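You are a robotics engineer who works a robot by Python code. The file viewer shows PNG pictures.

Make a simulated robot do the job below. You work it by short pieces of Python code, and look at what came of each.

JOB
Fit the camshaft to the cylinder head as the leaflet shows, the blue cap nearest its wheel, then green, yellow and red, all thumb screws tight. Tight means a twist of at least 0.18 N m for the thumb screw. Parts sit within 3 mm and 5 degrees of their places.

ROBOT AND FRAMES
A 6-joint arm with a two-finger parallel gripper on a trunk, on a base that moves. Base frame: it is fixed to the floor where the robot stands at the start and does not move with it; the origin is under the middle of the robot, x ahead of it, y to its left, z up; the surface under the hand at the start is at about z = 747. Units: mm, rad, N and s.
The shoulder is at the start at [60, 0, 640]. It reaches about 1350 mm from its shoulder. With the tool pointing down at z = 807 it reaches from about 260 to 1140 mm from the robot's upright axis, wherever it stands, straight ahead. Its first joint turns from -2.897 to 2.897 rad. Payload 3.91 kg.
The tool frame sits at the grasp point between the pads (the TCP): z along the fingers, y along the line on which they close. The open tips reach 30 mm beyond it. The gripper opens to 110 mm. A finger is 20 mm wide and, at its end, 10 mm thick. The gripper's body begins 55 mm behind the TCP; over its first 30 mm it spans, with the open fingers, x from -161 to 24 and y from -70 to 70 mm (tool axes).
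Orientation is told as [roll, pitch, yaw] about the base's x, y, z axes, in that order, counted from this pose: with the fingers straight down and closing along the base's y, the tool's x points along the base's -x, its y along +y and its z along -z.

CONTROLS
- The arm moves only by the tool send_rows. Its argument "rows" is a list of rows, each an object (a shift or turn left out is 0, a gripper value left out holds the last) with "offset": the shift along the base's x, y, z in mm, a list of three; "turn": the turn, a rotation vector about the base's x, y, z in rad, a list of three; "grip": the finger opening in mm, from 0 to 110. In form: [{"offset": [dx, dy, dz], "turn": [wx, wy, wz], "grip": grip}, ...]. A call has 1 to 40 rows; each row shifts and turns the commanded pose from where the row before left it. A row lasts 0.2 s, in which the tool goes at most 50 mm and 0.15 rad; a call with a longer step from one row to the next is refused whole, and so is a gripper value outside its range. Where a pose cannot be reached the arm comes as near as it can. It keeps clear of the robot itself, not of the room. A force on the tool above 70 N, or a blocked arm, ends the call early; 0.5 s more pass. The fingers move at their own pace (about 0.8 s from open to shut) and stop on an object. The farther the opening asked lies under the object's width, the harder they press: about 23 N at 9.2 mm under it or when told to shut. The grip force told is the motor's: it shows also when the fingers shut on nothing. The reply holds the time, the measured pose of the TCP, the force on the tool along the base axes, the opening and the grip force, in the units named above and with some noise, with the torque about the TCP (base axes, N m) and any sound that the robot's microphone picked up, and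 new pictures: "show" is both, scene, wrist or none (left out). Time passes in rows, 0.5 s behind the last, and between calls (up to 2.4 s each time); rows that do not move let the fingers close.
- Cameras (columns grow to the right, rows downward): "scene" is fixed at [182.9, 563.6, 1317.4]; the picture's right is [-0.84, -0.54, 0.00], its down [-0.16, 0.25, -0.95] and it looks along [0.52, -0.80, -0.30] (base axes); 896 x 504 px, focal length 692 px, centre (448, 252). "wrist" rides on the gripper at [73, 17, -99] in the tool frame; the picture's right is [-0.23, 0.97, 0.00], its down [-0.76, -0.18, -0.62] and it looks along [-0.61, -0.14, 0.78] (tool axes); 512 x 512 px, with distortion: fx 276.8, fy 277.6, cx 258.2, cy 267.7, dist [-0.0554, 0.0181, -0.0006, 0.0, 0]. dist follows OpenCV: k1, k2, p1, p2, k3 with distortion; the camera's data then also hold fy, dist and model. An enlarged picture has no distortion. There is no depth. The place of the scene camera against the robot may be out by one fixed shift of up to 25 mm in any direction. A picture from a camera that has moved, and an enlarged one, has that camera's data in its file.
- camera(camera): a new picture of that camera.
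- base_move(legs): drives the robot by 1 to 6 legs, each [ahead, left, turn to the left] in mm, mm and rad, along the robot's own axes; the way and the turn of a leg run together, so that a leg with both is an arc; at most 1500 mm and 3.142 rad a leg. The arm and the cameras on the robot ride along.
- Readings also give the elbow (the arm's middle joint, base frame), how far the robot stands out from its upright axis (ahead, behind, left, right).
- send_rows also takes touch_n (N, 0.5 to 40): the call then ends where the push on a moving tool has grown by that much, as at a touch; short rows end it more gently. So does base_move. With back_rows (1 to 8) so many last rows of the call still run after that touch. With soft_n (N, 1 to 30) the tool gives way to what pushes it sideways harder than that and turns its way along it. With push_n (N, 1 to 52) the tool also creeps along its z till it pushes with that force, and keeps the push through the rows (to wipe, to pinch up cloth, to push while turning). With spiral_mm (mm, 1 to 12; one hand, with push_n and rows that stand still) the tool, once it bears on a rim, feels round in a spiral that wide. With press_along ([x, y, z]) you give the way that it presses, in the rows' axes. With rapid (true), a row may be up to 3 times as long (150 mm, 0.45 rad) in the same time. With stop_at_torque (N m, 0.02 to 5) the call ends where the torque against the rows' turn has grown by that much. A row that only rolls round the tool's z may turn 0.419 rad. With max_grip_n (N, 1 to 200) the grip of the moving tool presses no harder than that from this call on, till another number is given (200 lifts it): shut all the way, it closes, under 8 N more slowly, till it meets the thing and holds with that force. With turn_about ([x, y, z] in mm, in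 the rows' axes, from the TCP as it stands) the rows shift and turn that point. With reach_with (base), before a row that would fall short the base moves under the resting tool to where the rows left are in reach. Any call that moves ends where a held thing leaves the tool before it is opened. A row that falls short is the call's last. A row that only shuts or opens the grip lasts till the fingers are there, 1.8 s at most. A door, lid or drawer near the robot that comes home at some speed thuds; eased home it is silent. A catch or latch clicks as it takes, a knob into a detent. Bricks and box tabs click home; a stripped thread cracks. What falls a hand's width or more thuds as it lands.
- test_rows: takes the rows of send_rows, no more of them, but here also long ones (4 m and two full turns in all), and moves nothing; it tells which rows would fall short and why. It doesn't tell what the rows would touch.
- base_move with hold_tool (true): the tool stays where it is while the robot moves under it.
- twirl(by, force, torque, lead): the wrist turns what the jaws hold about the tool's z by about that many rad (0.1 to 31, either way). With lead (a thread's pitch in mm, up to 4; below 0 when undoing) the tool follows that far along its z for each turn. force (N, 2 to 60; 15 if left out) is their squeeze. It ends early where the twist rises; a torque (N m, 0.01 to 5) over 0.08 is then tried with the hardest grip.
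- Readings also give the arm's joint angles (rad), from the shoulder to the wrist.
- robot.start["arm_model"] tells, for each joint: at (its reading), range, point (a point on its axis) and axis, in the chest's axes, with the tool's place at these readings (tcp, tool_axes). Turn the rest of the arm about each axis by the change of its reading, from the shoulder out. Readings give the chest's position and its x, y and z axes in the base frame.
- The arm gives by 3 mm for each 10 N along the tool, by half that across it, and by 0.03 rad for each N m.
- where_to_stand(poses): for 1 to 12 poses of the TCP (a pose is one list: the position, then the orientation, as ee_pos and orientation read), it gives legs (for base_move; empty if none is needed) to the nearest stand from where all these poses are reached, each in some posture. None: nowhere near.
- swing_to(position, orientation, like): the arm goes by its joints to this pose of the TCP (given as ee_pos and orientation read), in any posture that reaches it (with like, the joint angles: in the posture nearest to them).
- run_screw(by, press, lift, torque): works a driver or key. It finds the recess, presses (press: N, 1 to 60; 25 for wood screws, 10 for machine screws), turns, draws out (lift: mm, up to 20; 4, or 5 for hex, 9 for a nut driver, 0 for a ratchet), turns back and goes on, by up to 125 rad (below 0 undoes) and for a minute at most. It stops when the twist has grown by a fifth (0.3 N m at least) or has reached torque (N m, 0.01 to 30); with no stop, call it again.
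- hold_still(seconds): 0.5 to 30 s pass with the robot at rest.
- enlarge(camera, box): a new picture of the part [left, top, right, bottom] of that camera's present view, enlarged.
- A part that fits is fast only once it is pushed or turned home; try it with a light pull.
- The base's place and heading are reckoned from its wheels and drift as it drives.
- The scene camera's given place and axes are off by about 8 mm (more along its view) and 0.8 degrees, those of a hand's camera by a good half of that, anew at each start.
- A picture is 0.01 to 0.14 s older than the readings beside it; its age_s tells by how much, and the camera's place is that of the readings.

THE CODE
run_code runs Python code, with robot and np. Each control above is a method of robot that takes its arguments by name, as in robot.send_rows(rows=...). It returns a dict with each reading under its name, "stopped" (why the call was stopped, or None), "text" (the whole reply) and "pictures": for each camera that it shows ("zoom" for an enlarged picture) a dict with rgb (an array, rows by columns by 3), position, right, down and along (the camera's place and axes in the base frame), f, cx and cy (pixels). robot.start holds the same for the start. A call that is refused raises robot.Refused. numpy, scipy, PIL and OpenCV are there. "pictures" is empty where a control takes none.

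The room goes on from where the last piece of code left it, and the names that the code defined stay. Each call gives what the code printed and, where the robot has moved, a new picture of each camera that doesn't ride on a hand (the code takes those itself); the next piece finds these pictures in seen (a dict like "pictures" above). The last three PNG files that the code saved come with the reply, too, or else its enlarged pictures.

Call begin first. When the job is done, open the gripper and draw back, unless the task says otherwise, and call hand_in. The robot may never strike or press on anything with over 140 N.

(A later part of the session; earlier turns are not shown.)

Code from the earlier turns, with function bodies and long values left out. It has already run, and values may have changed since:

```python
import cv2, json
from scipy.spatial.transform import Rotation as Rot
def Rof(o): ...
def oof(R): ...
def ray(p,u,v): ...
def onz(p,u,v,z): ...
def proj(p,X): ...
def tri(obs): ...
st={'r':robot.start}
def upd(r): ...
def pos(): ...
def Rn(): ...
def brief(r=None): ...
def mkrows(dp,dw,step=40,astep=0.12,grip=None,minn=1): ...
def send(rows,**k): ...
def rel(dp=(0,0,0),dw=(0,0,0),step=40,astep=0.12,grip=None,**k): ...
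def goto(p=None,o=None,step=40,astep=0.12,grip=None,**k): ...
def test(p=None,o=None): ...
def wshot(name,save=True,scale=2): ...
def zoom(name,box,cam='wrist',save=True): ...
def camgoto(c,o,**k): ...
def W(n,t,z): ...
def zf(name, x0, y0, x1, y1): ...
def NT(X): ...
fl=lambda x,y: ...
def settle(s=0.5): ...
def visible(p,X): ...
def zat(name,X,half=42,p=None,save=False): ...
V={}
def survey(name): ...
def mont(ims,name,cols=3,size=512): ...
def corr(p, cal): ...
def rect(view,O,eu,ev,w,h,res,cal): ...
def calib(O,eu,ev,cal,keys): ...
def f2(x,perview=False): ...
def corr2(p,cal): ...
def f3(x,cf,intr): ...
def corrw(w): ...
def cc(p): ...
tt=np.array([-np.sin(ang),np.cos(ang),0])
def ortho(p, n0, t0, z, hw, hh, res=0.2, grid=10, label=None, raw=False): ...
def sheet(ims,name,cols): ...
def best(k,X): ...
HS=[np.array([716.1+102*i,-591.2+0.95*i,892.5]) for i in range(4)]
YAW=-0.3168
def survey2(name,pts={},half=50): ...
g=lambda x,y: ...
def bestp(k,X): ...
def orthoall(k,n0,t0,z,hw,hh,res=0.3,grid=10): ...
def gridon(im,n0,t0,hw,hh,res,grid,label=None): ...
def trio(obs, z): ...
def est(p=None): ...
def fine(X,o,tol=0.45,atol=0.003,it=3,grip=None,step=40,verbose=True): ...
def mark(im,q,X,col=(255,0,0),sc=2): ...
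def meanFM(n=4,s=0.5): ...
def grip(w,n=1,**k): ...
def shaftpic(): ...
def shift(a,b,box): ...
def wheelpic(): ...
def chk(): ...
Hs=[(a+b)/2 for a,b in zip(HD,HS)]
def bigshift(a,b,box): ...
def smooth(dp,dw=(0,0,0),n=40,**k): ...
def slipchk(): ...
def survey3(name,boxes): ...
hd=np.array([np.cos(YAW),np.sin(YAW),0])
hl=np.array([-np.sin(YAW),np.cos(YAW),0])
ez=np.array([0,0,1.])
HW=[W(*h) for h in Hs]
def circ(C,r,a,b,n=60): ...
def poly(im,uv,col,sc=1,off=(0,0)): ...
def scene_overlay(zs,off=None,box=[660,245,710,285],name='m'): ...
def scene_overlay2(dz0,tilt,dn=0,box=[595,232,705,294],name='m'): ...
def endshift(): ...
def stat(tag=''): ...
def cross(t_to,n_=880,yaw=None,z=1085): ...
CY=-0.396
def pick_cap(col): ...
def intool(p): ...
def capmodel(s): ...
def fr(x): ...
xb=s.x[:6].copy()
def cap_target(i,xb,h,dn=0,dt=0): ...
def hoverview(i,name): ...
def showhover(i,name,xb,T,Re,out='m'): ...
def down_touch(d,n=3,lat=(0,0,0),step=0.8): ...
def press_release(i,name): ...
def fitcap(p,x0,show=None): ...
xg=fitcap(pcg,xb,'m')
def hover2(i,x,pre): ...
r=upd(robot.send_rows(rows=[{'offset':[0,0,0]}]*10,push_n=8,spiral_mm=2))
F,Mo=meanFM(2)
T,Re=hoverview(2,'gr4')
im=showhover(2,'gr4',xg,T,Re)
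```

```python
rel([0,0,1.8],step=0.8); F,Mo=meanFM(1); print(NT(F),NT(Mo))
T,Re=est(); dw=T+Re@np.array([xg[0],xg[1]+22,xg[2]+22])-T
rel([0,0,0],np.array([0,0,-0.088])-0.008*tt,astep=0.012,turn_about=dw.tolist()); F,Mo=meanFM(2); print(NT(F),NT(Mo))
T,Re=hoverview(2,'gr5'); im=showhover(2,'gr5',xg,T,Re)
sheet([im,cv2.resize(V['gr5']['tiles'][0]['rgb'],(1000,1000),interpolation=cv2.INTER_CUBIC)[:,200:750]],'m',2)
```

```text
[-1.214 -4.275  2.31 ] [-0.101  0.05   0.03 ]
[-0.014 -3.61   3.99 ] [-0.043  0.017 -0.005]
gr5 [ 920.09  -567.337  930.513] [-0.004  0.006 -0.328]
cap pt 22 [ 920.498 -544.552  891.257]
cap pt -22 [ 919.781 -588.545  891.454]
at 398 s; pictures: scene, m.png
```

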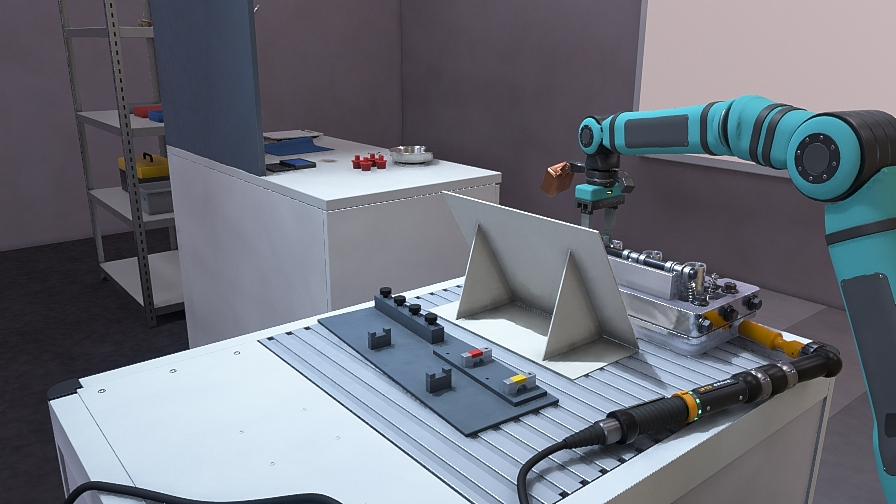

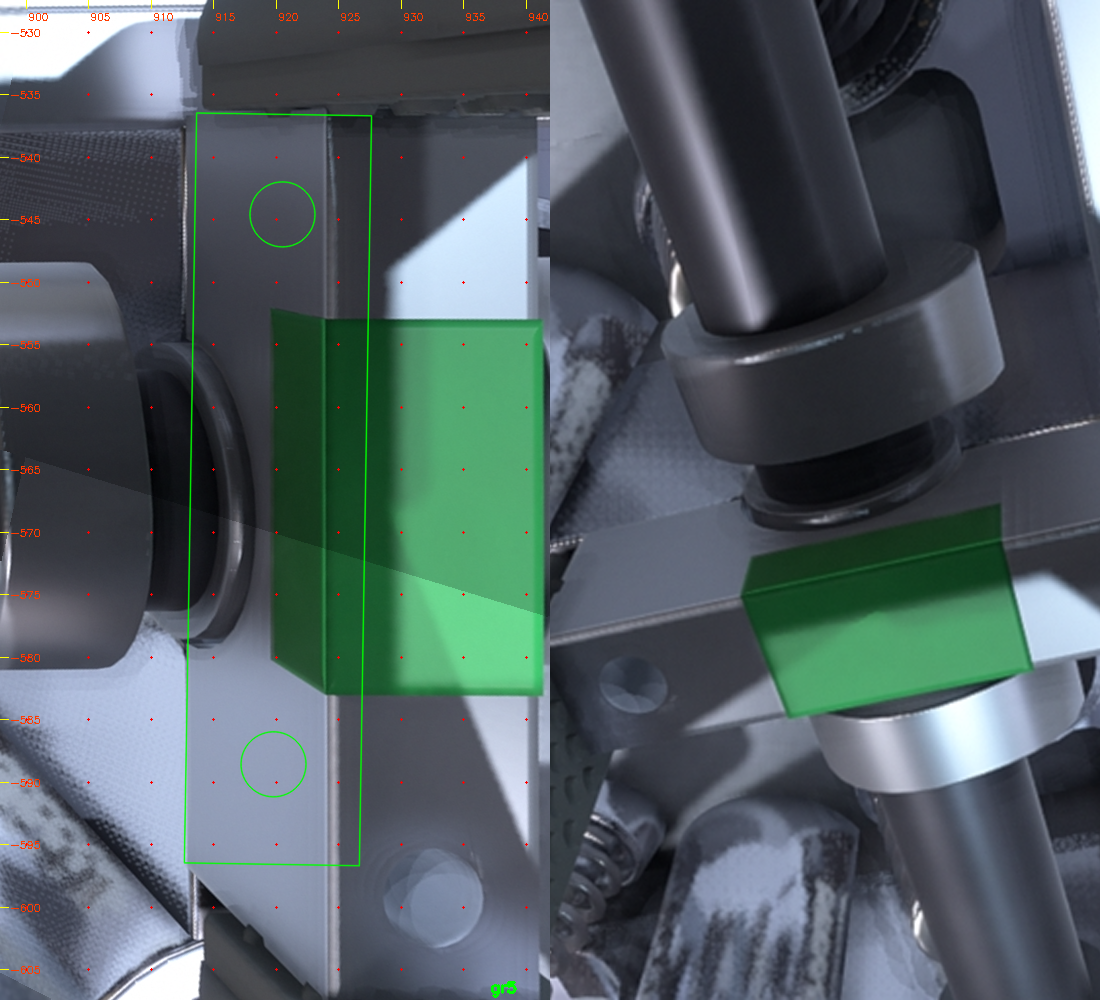

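```python
rel(W(0,0.4,0),np.array([0,0,0.014]),astep=0.007,turn_about=dw.tolist()); F,Mo=meanFM(1); print(NT(F),NT(Mo),oof(est()[1]))
def release_look(i,name):
    grip(72,1); rel([0,0,40],step=8)
    goto(HW[i]+hd*62-hl*50+ez*85,[0,0,YAW],grip=110); survey2(name,{i:HW[i]+ez*22,'s':W(*HS[i])+ez*22},62)
    V[name]['holes']['z']=zat('_t',W(*HS[i])+ez*22,22,cc(V[name]['raw'])); print('camera',NT(cc(V[name]['raw'])['position']))
    sheet([orthoall(name,*Hs[i][:2],914.5,22,40,res=0.08,grid=5),orthoall(name,*Hs[i][:2],892.6,22,40,res=0.08,grid=5)],'m',2)
release_look(2,'gr6')
```

```text
[ 0.36  -4.682  4.46 ] [-0.092 -0.01   0.01 ] [-0.007  0.008 -0.322]
gr6 [ 982.75  -618.314  976.   ] [-0.001, -0.003, -0.317] [2, 's']
camera [ 916.641 -590.629 1069.443]
at 404 s; pictures: scene, m.png
```

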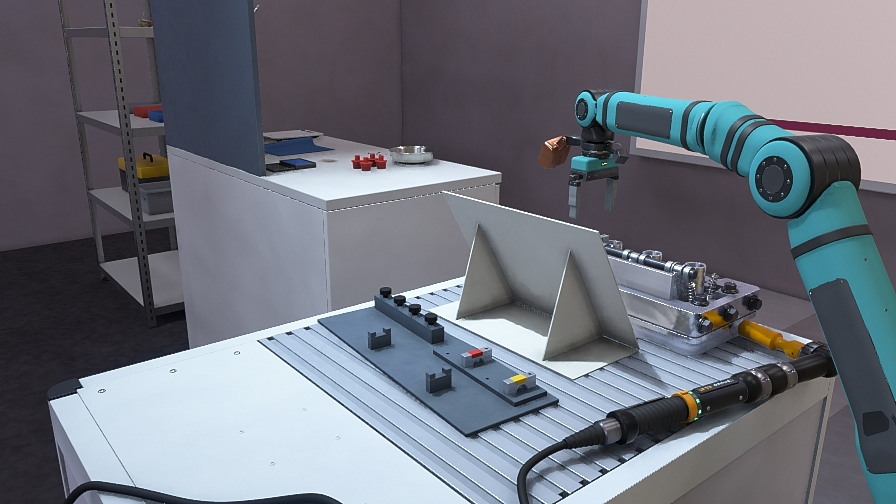

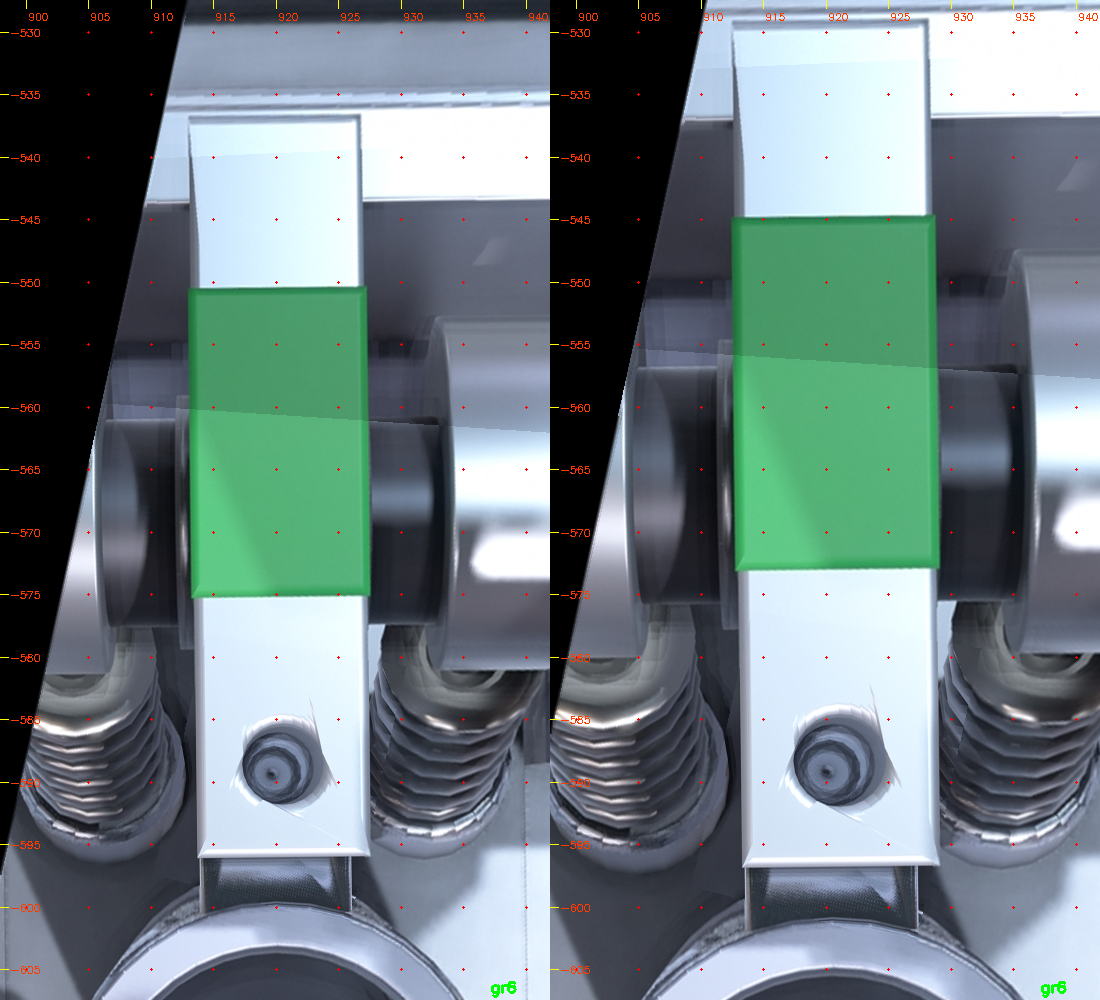

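```python
cross(-152,740,CY); pick_cap('yellow')
pcy=zoom('cap',[155,160,305,310],save=False); xy_=fitcap(pcy,xb,'m2')
assert abs(xy_[0])<3 and 15<xy_[2]<22
hover2(1,xy_,'ye')
```

```text
fine it 1 at [ 727.501 -152.177  830.687] err [-0.899 -0.677 -1.313] rot err [ 4.359  5.385 -2.191] F [0.12, 0.04, 0.25] M [0.0, 0.02, 0.02]
fine it 2 at [ 728.97  -151.072  804.983] err [ 0.57   0.428 -0.017] rot err [-2.607  2.064 -2.382] F [-0.65, 0.23, -0.27] M [0.02, 0.01, 0.0]
closed [ 727.39  -151.652  804.285] [-0.003  0.002 -0.398] [0.189 0.064 0.83 ] [ 0.024 -0.008  0.015] 59.1
lift [ 729.285 -151.319  807.9  ] [-0.044 -0.025 -0.08 ] [-0.013  0.006  0.01 ]
lift [ 727.574 -150.631  810.9  ] [ 0.006  0.171 -0.44 ] [-0.003  0.009  0.   ]
lift [ 728.46  -150.754  816.1  ] [-0.001  0.19  -0.42 ] [ 0.01  -0.028 -0.05 ]
up [ 728.171 -149.901  846.2  ] [ 0.094 -0.185 -0.34 ] [ 0.    0.   -0.03] 59.1
capfit [-1.031  0.893 17.619  0.015  0.022  0.013] med res 0.25
fine it 1 at [ 816.544 -569.213  956.459] err [-0.821  0.034  0.34 ] rot err [ 2.47  -1.94   4.984] F [0.28, -0.16, -0.48] M [0.03, 0.01, 0.01]
ye1 [ 816.522 -569.168  956.353] [ 0.003 -0.001 -0.312]
cap pt 22 [ 817.062 -546.146  916.805]
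cap pt -22 [ 817.122 -590.146  916.68 ]
ye2 [ 816.38  -570.653  940.659] [-0.003  0.004 -0.322]
cap pt 22 [ 816.936 -547.894  900.959]
cap pt -22 [ 816.572 -591.892  901.121]
at 436 s; pictures: scene, m2.png, m.png
```

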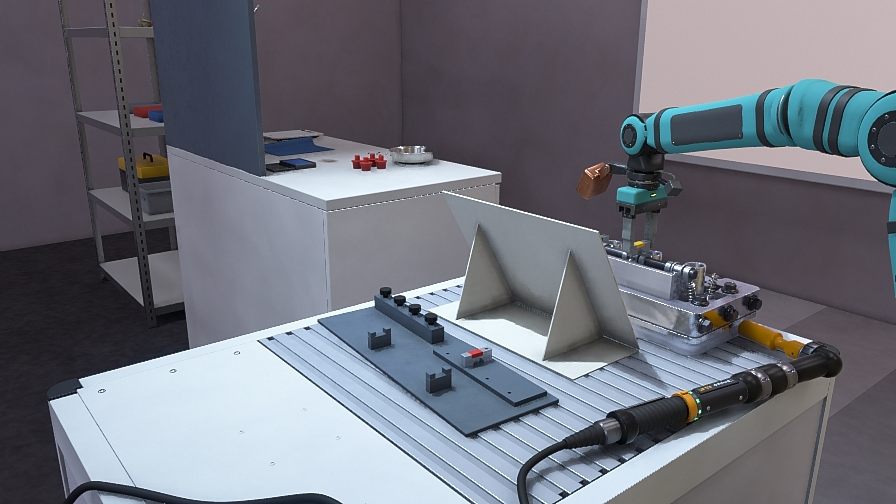

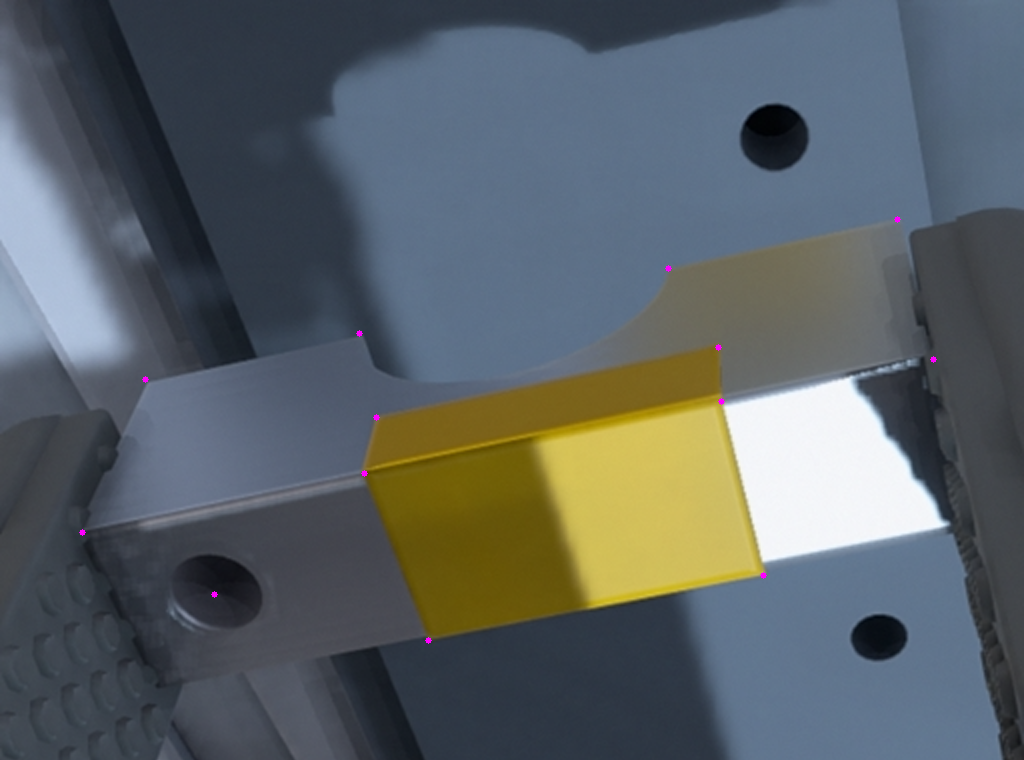

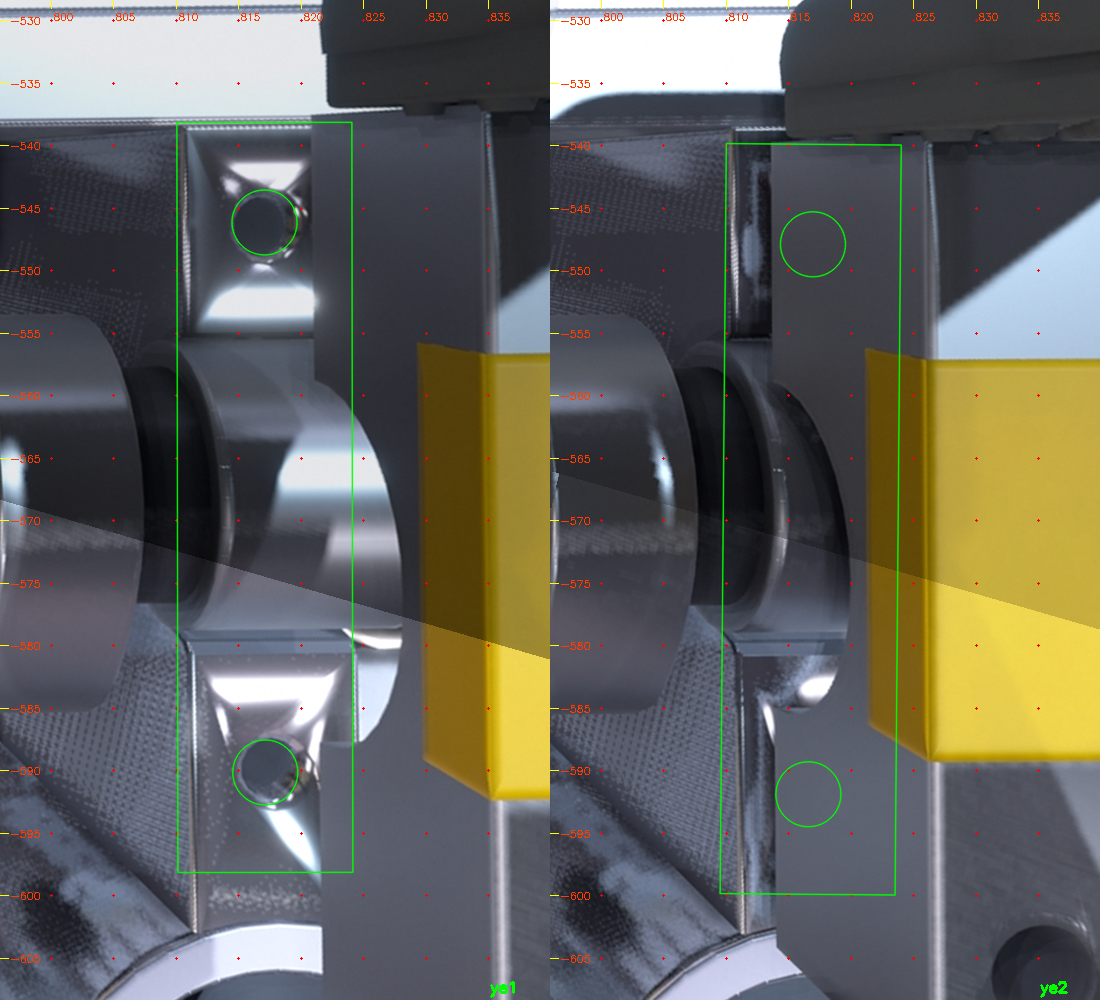

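```python
rel(W(0.8,1.7,-1),[0,0,0.012],step=1)
T,Re=hoverview(1,'ye3'); a=showhover(1,'ye3',xy_,T,Re)
T,Re,F,Mo=down_touch(12,6)
T,Re=hoverview(1,'ye4'); b=showhover(1,'ye4',xy_,T,Re)
sheet([a,b],'m',2)
```

```text
ye3 [ 816.804 -568.14   941.316] [ 0.001 -0.004 -0.303]
cap pt 22 [ 817.248 -545.21   901.713]
cap pt -22 [ 817.687 -589.208  901.696]
touch: stopped in row 15: the force on the tool changed by as much as was asked; the commanded pose now lies on the row's line, as far along as the tool got T [ 817.562 -567.865  930.322] [-0.004 -0.003 -0.307] F [ 1.838 -0.112  0.855] M [-0.033 -0.106 -0.065]
ye4 [ 817.57  -567.868  930.328] [-0.004 -0.003 -0.307]
cap pt 22 [ 818.095 -545.119  890.623]
cap pt -22 [ 818.377 -589.117  890.803]
at 443 s; pictures: scene, m.png
```

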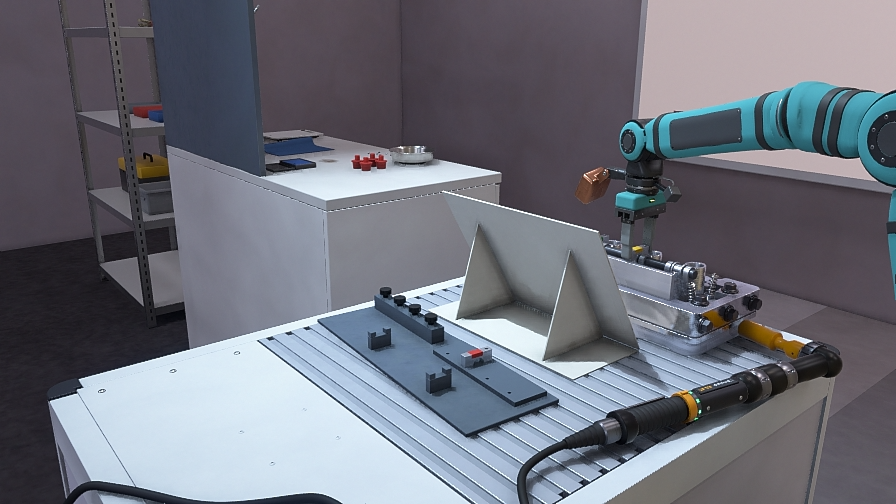

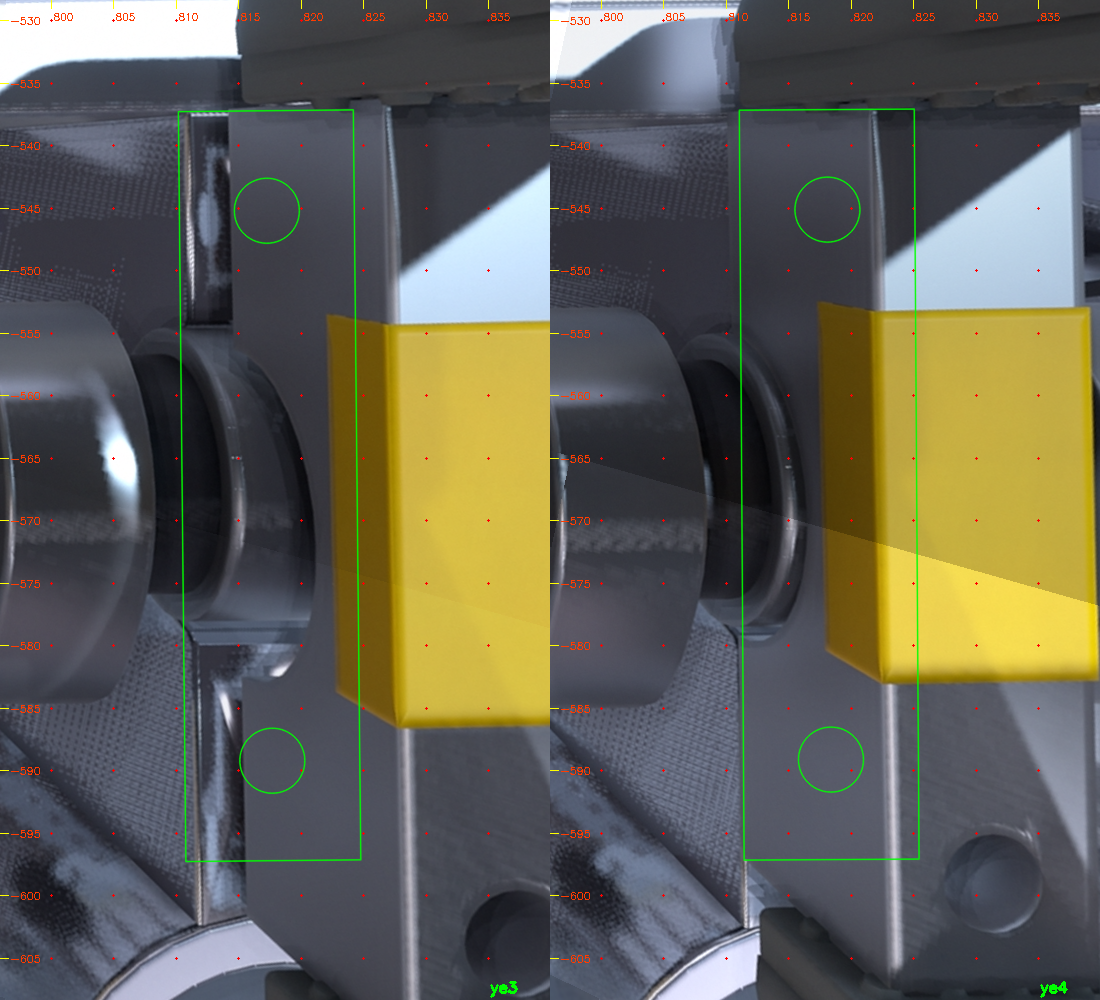

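```python
rel(W(0.3,0,-2),step=0.8); F,Mo=meanFM(1); print('press',NT(est()[0]),NT(F),NT(Mo))
rel([0,0,1.0],step=0.8)
release_look(1,'ye5')
zoom('z',[595,225,705,287],cam='scene')
```

```text
press [ 817.621 -568.121  930.306] [1.62  1.794 3.62 ] [-0.012 -0.057 -0.06 ]
ye5 [ 880.723 -615.996  977.1  ] [0.001, -0.006, -0.314] [1, 's']
camera [ 814.192 -589.209 1070.832]
at 448 s; pictures: scene, m.png, z.png
```

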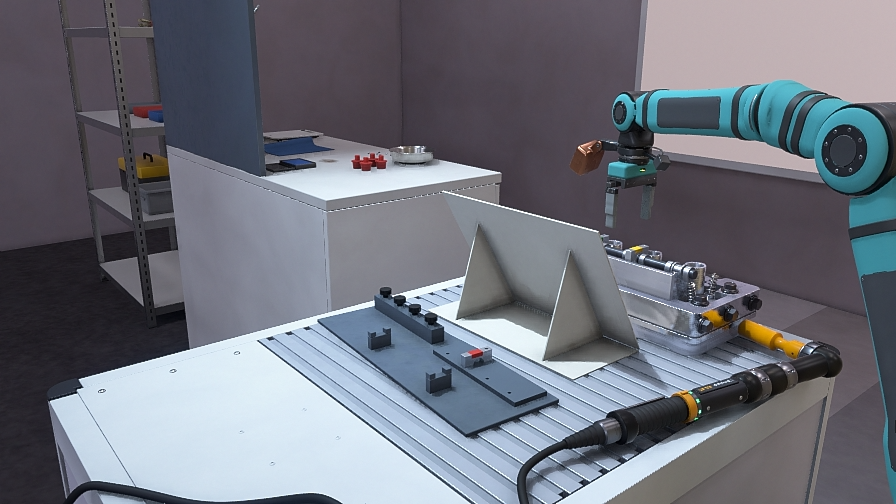

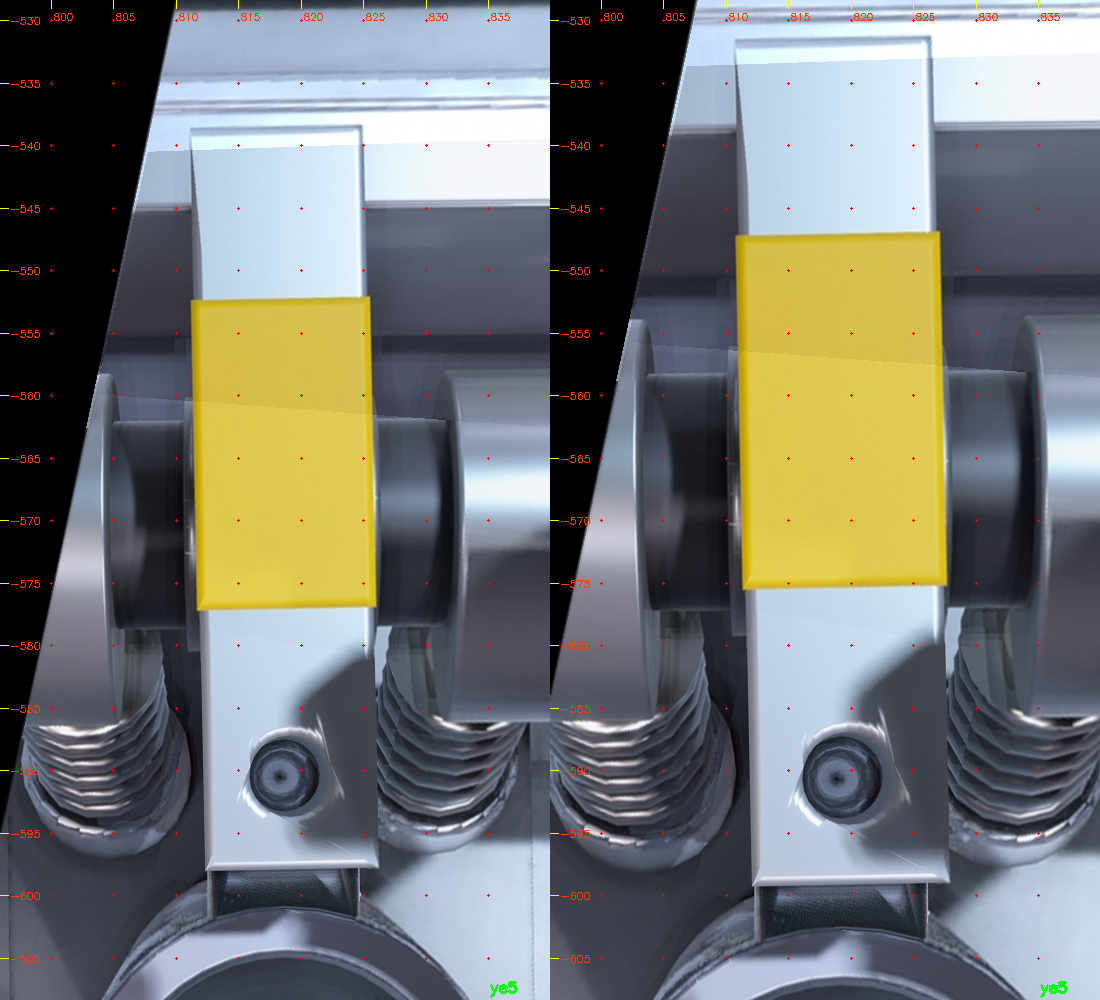

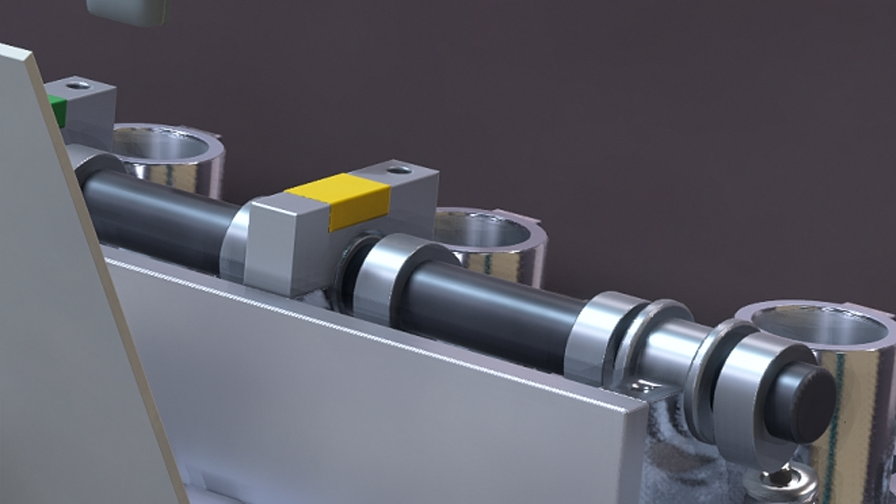

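```python
cross(-160,840,CY); pick_cap('red')
pcr=zoom('cap',[155,160,305,310],save=False); xr=fitcap(pcr,xb,'m2')
assert abs(xr[0])<3 and 15<xr[2]<22
cross(-569,720,YAW)
X,R=cap_target(0,xr,26,0.7,0.7); R=Rof([0,0,YAW+0.007]); goto(X+[0,0,40],R); fine(X,R,it=1)
T,Re=hoverview(0,'re1'); a=showhover(0,'re1',xr,T,Re)
X=X-[0,0,12]; rel(X-T,Rot.from_matrix(R@Re.T).as_rotvec(),step=4)
T,Re=hoverview(0,'re2'); b=showhover(0,'re2',xr,T,Re)
sheet([a,b],'m',2)
```

```text
fine it 1 at [ 849.573 -161.198  832.628] err [ 1.173 -0.798  0.628] rot err [-3.514 -3.056  7.4  ] F [0.4, 0.06, -0.13] M [-0.01, 0.02, -0.05]
fine it 2 at [ 849.114 -160.952  804.052] err [ 0.714 -0.552 -0.948] rot err [ 4.336  2.693 -1.834] F [0.16, 0.05, 0.16] M [-0.02, -0.02, 0.02]
closed [ 848.743 -160.31   804.319] [ 0.     0.003 -0.397] [-0.168 -0.331  0.025] [0.017 0.027 0.   ] 59.1
lift [ 849.305 -160.639  808.5  ] [-0.08  0.11 -0.31] [ 0.019 -0.025  0.03 ]
lift [ 850.158 -160.351  812.1  ] [-0.125 -0.222 -0.14 ] [-0.028 -0.01   0.01 ]
lift [ 849.4   -160.607  815.8  ] [ 0.041 -0.06  -0.46 ] [-0.006  0.019  0.01 ]
up [ 849.216 -161.936  846.3  ] [ 0.093  0.021 -0.53 ] [-0.006 -0.013 -0.025] 59.1
capfit [-0.906  0.885 17.884  0.016  0.047  0.012] med res 0.24
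fine it 0 at [ 716.227 -569.304  958.291] err [-0.513  0.173 -0.093] rot err [-0.107  0.737 -0.984] F [-0.26, 0.11, -0.35] M [0.02, 0.05, -0.01]
re1 [ 716.243 -569.351  958.291] [-0.     0.001 -0.311]
cap pt 22 [ 715.986 -546.476  918.418]
cap pt -22 [ 716.145 -590.476  918.446]
re2 [ 717.737 -569.102  945.764] [-0.001 -0.    -0.311]
cap pt 22 [ 717.53  -546.237  905.885]
cap pt -22 [ 717.659 -590.237  905.924]
at 479 s; pictures: scene, m2.png, m.png
```

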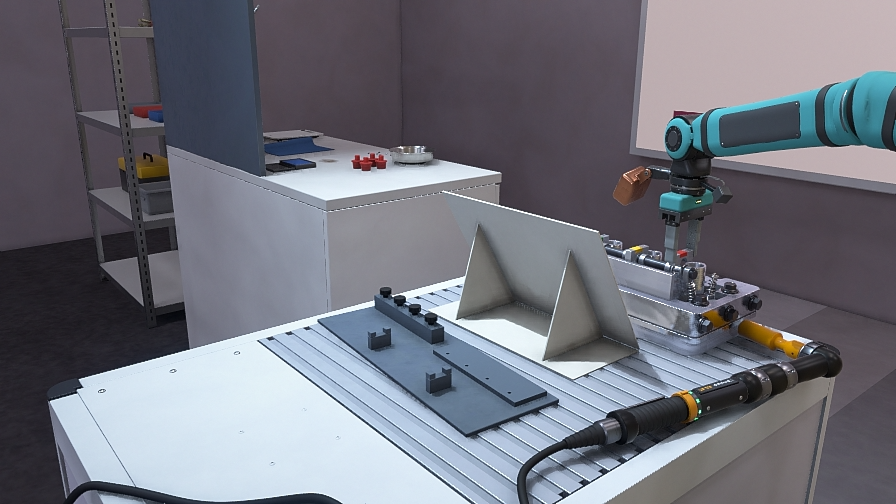

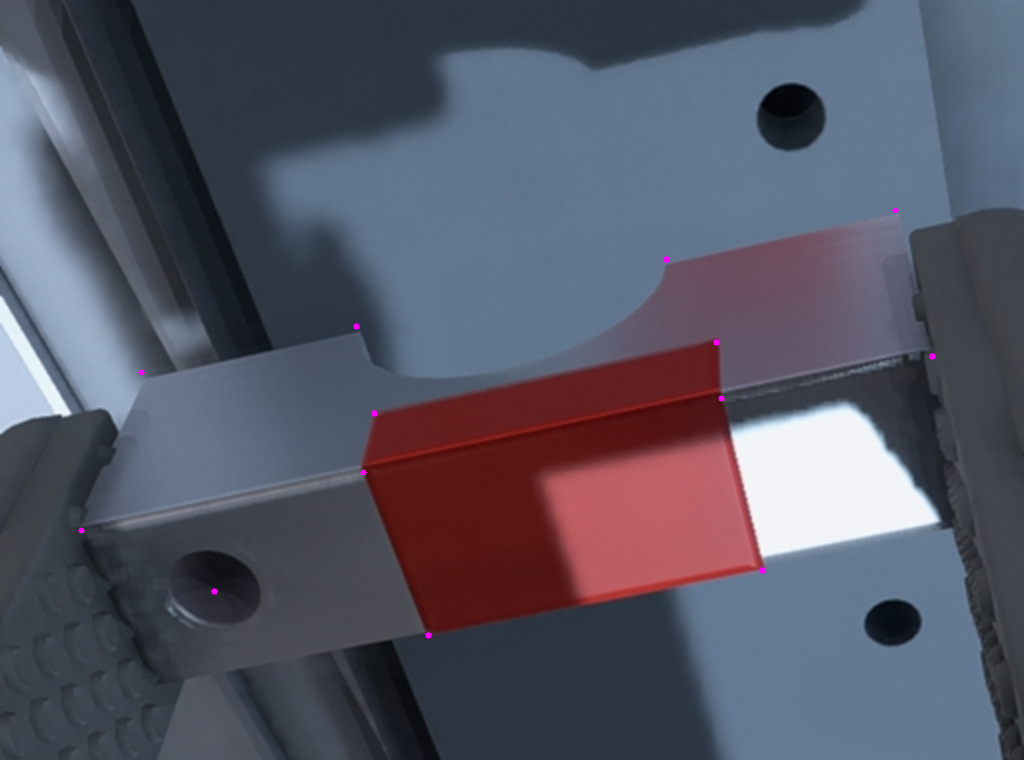

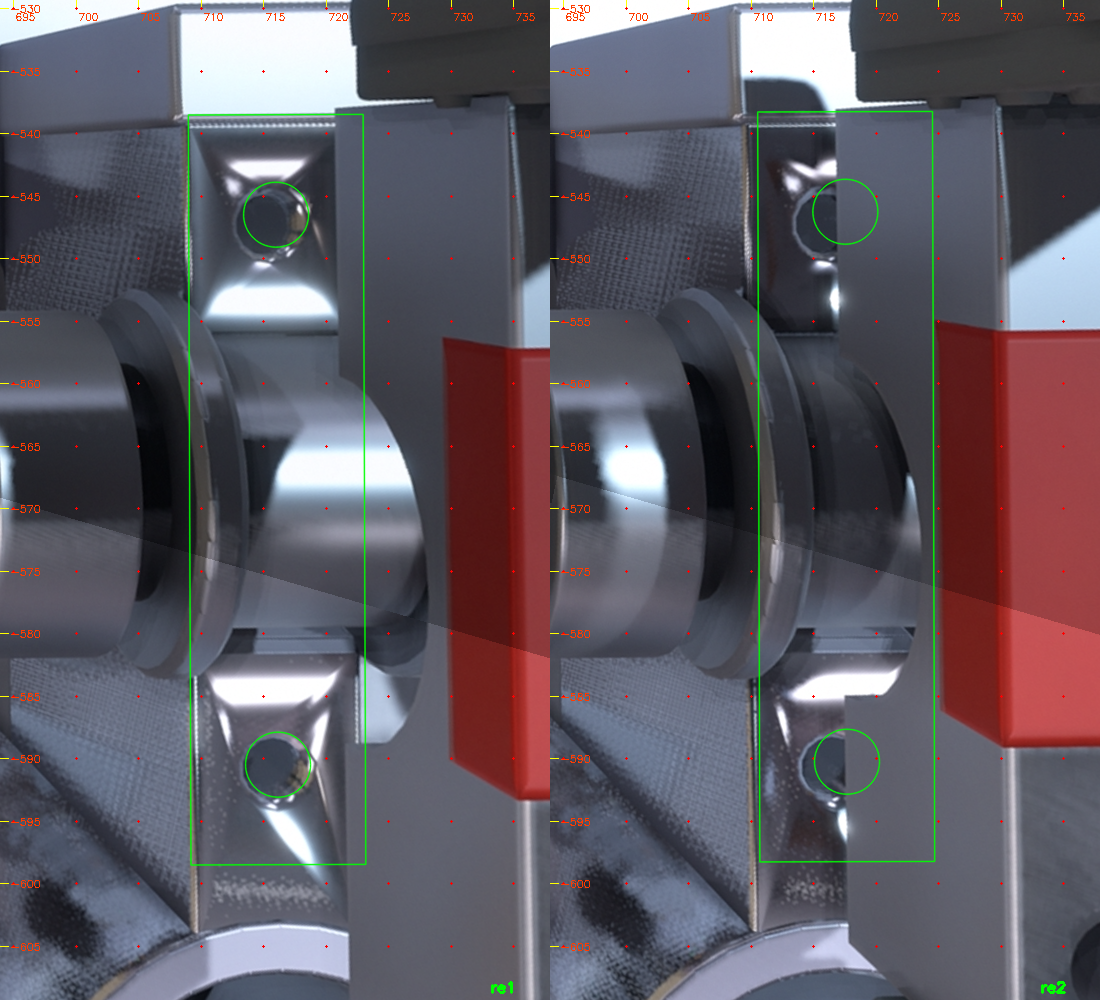

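```python
xr2=xr.copy(); xr2[4]=0.025
rel(W(-1.0,-0.3,-2),step=1)
T,Re=hoverview(0,'re3'); a=showhover(0,'re3',xr2,T,Re)
T,Re,F,Mo=down_touch(15,5)
T,Re=hoverview(0,'re4'); b=showhover(0,'re4',xr2,T,Re)
sheet([a,b],'m',2)
zoom('z',[650,235,720,285],cam='scene')
```

```text
re3 [ 716.387 -569.577  944.491] [-0.     0.001 -0.312]
cap pt 22 [ 716.641 -546.701  904.601]
cap pt -22 [ 716.763 -590.701  904.626]
touch: None T [ 716.919 -569.687  930.509] [ 0.001  0.001 -0.312] F [-1.224  0.81   3.495] M [ 0.065  0.043 -0.025]
re4 [ 716.925 -569.685  930.509] [ 0.001  0.001 -0.312]
cap pt 22 [ 717.157 -546.772  890.64 ]
cap pt -22 [ 717.28  -590.772  890.625]
at 485 s; pictures: scene, m.png, z.png
```

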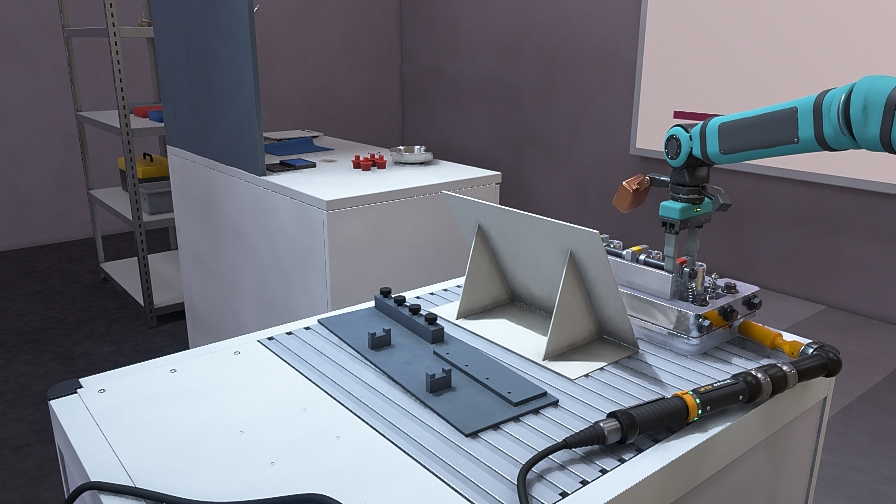

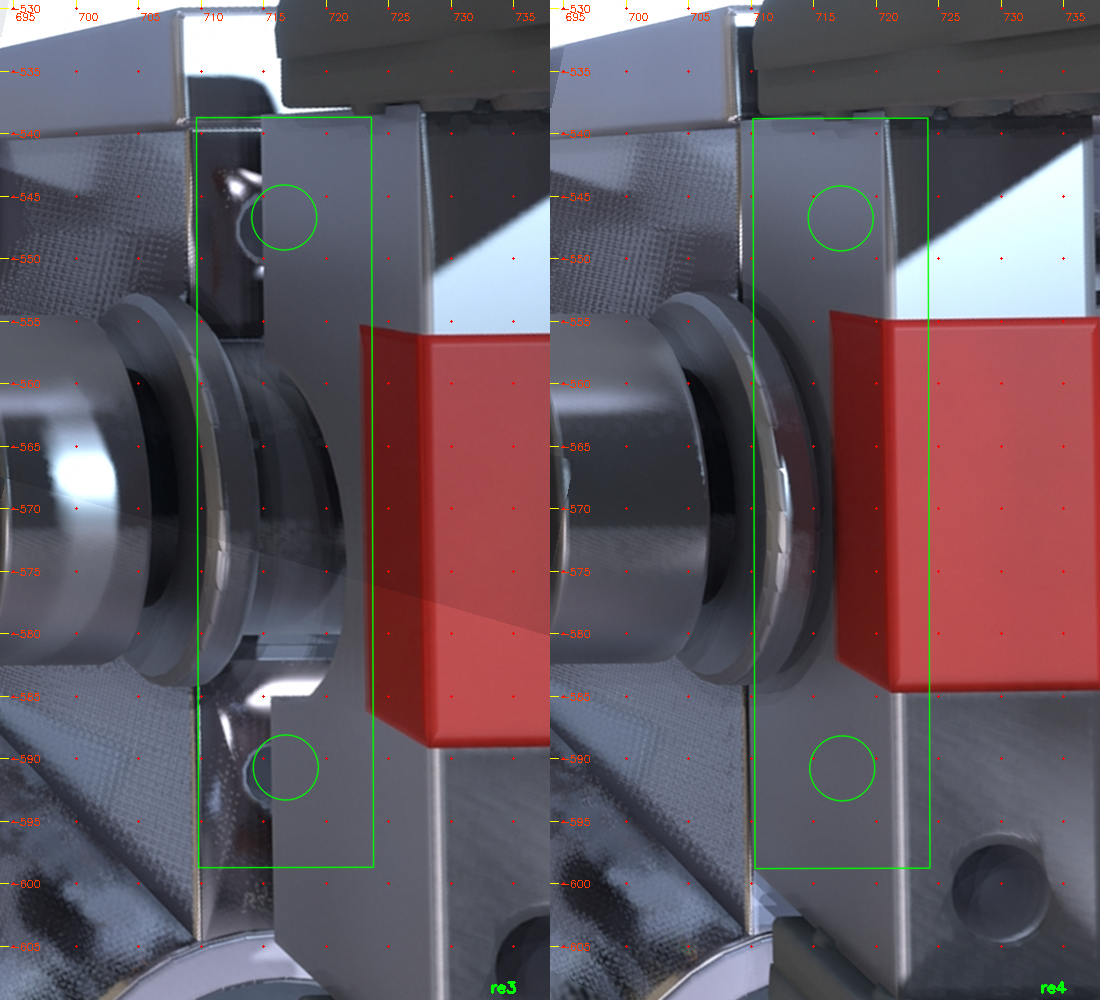

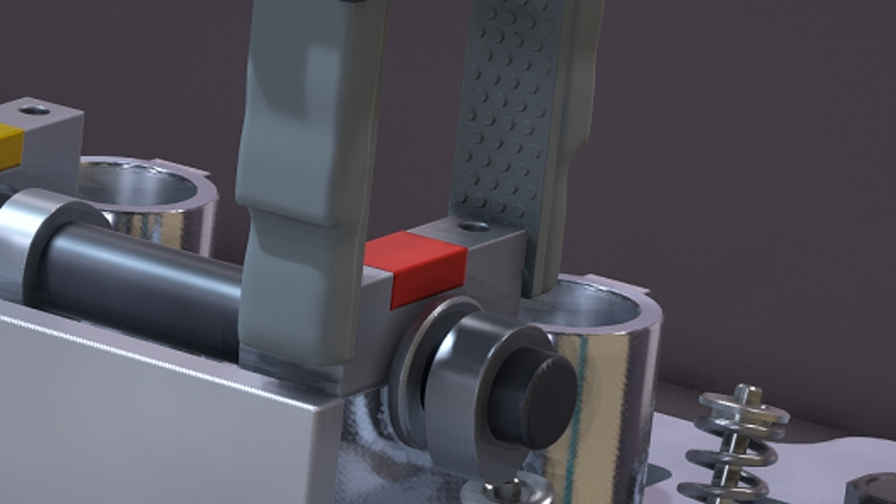

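```python
release_look(0,'re5')
cross(-175,940,CY)
SP={i:W(998+56*i,-172-4.2*i,805) for i in range(4)}
goto(W(1000,-180,890),[0,0,CY]); survey2('s0',SP,40)
goto(W(1085,-170,890),[0,0,CY]); survey2('s1',SP,40)
print(st['r']['joint angles'])
ims=[orthoall(k,1080,-178,803,110,22,res=0.15,grid=10) for k in('s0','s1','t2','t3')]
sheet(ims,'m2',1)
zoom('z',[370,275,455,345],cam='scene')
```

```text
re5 [ 777.615 -619.216  975.1  ] [-0.002, -0.001, -0.319] [0, 's']
camera [ 711.326 -591.473 1068.279]
s0 [1000.369 -174.657  890.3  ] [-0.001, -0.001, -0.394] [0, 1, 2]
s1 [1085.549 -171.803  889.4  ] [-0.001, -0.001, -0.394] [0, 1, 2, 3]
[0.129, 0.689, 0.0, 0.904, -0.002, 1.539, 0.265]
at 497 s; pictures: scene, m.png, m2.png, z.png
```

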